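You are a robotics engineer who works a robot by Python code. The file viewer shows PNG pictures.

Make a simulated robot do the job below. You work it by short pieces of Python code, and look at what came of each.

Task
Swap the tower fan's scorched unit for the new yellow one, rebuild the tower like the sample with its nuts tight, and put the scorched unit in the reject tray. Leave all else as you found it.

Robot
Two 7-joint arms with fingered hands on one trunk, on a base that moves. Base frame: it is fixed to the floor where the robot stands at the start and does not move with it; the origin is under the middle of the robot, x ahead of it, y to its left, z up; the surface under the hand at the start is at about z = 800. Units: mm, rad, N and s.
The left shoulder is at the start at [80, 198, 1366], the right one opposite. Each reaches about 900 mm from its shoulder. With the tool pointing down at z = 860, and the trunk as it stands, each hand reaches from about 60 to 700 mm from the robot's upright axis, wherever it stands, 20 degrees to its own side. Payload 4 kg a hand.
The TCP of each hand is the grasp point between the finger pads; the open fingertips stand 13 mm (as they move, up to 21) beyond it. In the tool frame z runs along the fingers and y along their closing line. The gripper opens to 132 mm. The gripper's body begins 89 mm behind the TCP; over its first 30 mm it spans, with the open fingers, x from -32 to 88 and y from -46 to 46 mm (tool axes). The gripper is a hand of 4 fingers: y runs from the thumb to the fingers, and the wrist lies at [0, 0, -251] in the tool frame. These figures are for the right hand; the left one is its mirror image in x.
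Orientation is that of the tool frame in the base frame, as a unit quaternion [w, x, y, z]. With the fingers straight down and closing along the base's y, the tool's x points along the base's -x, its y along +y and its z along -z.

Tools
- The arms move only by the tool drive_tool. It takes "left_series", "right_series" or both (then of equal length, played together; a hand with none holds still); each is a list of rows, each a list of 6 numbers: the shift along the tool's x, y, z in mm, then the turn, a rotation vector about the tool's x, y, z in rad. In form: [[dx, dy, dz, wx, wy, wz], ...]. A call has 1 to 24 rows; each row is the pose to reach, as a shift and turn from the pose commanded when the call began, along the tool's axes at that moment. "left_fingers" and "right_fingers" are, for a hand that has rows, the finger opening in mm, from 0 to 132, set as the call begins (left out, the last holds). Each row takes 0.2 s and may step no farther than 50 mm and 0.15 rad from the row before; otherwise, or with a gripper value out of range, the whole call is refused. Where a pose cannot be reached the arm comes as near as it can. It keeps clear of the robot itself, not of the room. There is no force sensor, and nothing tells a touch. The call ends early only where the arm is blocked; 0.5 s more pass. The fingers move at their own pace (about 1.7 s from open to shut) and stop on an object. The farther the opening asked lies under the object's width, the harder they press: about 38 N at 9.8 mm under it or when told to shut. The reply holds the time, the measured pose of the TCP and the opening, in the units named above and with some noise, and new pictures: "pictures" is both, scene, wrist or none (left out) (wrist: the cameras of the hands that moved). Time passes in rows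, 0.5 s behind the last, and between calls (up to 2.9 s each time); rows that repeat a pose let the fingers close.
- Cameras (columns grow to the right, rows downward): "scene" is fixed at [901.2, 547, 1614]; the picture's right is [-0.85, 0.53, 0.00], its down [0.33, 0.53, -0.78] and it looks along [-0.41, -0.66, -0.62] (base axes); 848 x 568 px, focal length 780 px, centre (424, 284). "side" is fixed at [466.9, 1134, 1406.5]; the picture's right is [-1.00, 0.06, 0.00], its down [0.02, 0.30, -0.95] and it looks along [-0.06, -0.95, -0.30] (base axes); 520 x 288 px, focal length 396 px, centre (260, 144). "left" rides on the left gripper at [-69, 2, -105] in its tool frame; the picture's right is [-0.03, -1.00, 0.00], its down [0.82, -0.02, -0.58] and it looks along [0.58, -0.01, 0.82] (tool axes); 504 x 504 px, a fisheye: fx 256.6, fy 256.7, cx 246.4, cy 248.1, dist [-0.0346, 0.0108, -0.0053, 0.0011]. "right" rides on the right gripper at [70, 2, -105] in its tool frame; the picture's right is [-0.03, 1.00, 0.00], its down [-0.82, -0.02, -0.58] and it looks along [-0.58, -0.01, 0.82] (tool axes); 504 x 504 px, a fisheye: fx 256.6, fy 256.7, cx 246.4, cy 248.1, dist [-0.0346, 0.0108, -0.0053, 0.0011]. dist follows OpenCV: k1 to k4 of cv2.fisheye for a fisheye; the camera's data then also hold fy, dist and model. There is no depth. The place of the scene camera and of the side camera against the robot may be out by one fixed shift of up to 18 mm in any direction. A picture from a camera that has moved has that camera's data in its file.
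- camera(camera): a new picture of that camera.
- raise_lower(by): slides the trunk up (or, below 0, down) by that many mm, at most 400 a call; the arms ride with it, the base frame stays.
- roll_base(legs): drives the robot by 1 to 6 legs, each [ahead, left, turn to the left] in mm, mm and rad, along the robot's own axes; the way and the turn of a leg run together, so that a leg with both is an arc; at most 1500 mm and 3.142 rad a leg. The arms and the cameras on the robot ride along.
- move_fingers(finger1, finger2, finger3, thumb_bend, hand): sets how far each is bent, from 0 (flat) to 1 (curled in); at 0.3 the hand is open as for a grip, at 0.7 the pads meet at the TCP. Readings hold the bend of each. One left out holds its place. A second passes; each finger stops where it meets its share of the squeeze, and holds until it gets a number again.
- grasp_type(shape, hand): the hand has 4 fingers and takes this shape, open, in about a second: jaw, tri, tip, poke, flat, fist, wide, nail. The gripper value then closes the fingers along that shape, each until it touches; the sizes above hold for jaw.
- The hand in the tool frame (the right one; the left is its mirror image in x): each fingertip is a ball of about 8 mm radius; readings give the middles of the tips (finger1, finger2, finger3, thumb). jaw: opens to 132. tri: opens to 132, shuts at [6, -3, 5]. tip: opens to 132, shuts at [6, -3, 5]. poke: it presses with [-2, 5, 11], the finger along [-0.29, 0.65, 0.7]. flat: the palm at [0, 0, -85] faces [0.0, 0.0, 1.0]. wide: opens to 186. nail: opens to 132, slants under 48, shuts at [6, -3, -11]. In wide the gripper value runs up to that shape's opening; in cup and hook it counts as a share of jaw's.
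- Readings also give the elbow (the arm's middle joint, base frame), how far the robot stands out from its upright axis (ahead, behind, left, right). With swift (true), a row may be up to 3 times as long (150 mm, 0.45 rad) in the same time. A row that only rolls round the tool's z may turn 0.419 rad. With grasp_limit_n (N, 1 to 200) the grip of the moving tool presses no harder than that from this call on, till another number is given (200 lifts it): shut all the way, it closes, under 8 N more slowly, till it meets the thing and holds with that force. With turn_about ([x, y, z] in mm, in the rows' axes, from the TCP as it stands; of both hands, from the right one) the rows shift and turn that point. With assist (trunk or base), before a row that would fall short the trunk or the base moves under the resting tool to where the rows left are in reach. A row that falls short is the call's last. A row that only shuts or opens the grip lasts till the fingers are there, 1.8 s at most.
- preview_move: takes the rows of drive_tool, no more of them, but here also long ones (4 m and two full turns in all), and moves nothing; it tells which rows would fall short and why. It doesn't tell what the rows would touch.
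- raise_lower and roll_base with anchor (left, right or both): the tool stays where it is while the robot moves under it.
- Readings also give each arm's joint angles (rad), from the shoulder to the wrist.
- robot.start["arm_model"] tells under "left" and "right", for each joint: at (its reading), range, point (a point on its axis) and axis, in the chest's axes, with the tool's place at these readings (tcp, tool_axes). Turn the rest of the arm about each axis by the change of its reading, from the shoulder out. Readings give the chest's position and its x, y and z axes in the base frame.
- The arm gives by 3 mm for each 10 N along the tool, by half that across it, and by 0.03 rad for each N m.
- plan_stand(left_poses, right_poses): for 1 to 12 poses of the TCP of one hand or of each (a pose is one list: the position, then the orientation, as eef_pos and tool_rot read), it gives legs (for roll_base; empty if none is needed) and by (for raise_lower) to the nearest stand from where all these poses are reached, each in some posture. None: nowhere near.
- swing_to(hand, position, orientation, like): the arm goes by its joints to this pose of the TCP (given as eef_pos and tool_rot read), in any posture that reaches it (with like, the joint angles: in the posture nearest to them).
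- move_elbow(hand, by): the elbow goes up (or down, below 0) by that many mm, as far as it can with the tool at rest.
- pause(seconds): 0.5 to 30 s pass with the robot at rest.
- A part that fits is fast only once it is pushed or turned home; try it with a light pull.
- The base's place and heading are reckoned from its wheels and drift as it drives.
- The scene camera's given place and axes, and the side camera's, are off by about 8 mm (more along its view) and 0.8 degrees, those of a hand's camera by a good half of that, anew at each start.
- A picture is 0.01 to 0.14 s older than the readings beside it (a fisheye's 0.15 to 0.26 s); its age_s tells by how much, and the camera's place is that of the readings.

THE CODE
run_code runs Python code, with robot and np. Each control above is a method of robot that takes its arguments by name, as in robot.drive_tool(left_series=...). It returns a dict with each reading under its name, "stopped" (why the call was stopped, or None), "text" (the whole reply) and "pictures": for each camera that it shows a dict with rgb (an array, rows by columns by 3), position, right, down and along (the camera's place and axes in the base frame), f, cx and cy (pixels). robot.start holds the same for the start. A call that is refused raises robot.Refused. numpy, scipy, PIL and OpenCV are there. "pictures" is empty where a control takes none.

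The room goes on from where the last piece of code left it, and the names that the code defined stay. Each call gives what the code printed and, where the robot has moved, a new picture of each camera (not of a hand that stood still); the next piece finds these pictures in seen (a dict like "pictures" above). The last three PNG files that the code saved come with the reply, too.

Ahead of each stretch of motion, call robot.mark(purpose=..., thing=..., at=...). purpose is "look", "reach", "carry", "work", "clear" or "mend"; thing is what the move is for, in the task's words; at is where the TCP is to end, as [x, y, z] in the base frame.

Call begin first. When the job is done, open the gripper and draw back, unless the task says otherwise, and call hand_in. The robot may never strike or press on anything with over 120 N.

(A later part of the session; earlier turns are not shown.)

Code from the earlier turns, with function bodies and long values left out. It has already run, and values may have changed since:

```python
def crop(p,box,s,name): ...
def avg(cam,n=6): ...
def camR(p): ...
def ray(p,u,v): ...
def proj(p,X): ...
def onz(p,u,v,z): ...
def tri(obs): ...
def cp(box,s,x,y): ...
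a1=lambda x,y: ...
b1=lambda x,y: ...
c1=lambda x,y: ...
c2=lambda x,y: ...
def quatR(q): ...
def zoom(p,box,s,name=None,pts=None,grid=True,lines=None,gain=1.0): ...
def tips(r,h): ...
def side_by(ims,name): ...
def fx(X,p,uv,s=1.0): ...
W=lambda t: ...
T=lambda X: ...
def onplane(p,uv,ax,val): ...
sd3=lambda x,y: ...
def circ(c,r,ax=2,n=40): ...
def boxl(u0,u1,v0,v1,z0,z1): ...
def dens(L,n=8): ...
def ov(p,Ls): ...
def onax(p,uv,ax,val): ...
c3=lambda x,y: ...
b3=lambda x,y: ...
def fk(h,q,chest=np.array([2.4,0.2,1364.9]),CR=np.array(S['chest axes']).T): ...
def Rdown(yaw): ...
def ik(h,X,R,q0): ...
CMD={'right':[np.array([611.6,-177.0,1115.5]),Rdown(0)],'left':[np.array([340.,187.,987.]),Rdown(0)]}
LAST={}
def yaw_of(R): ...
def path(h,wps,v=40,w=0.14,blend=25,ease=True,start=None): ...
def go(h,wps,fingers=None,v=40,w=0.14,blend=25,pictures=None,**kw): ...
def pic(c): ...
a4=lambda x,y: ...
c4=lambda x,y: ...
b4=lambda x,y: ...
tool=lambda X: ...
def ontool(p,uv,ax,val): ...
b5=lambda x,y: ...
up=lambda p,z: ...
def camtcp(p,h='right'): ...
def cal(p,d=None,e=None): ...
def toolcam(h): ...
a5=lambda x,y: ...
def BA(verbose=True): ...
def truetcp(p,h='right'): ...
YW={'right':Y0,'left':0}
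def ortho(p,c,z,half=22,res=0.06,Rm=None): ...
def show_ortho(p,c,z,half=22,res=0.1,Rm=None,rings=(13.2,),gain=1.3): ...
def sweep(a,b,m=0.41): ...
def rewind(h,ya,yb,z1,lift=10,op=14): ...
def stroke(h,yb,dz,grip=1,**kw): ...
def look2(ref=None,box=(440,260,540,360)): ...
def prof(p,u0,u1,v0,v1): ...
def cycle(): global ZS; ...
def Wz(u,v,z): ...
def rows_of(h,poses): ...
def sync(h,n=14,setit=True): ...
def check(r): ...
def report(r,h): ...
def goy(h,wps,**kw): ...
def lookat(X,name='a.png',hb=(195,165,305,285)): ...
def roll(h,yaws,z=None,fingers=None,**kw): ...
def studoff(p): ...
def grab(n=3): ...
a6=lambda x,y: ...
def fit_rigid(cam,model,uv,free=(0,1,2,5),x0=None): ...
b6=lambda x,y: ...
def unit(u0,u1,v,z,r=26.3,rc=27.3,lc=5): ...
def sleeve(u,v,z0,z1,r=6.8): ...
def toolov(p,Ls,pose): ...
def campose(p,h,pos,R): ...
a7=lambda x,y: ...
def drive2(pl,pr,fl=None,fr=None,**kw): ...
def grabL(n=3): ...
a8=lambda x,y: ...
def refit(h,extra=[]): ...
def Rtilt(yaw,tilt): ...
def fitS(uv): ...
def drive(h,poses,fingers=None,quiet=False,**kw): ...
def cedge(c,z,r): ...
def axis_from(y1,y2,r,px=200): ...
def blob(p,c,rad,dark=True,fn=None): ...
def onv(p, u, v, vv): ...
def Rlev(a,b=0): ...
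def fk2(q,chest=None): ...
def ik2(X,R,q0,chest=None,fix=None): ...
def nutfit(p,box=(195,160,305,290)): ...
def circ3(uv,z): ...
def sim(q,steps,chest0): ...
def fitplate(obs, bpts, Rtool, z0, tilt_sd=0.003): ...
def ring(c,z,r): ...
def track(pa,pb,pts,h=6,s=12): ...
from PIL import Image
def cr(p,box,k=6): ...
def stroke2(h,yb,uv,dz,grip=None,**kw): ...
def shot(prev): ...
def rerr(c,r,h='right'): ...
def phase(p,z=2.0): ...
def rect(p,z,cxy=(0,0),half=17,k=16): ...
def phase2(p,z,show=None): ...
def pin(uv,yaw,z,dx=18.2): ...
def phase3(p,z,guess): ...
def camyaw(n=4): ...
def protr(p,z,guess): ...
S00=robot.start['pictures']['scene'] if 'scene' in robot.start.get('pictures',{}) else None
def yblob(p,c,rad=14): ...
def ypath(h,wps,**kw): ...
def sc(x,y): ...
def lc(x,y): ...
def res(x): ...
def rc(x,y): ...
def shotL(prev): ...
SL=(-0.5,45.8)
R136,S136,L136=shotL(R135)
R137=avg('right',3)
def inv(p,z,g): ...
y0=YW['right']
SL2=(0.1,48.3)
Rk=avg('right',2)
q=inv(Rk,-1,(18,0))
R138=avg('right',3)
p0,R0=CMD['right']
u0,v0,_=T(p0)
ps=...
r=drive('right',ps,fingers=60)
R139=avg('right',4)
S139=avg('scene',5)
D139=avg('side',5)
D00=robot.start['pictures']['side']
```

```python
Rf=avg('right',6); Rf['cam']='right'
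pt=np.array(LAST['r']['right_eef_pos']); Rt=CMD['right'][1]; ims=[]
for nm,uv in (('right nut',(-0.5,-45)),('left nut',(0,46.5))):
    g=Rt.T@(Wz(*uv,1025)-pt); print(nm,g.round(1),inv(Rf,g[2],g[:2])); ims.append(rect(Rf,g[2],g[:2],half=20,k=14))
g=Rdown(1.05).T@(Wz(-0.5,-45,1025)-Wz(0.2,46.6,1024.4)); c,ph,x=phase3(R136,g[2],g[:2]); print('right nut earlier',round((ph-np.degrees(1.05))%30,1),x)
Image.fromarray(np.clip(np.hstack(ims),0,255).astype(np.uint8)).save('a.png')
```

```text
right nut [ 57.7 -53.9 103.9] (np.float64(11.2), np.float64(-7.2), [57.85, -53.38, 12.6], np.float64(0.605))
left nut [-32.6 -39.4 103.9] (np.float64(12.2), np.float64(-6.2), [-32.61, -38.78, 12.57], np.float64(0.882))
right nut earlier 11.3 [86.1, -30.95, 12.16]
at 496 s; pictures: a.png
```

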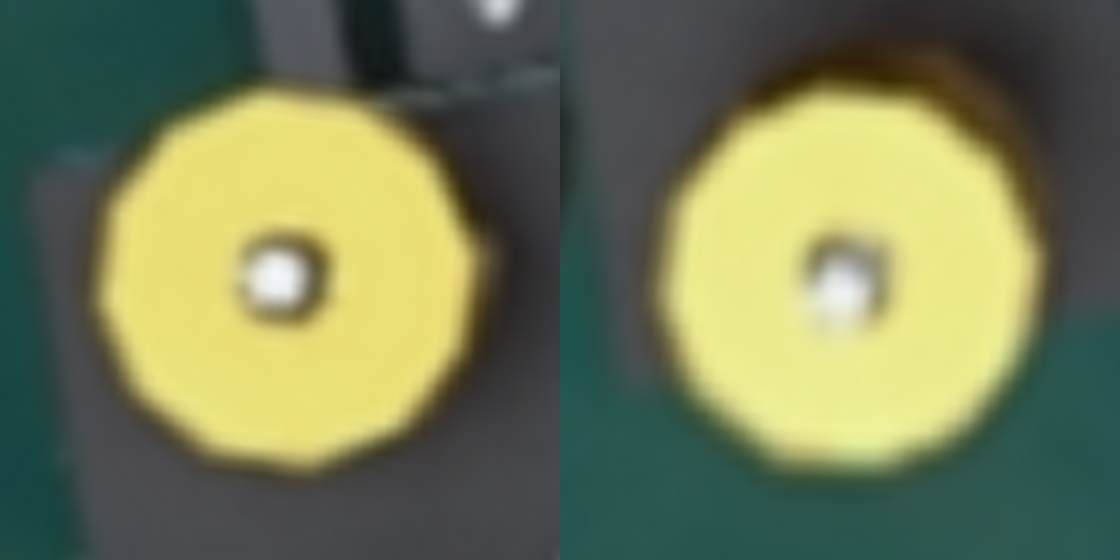

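Request:
hand_in()

```text
Handed in.
```

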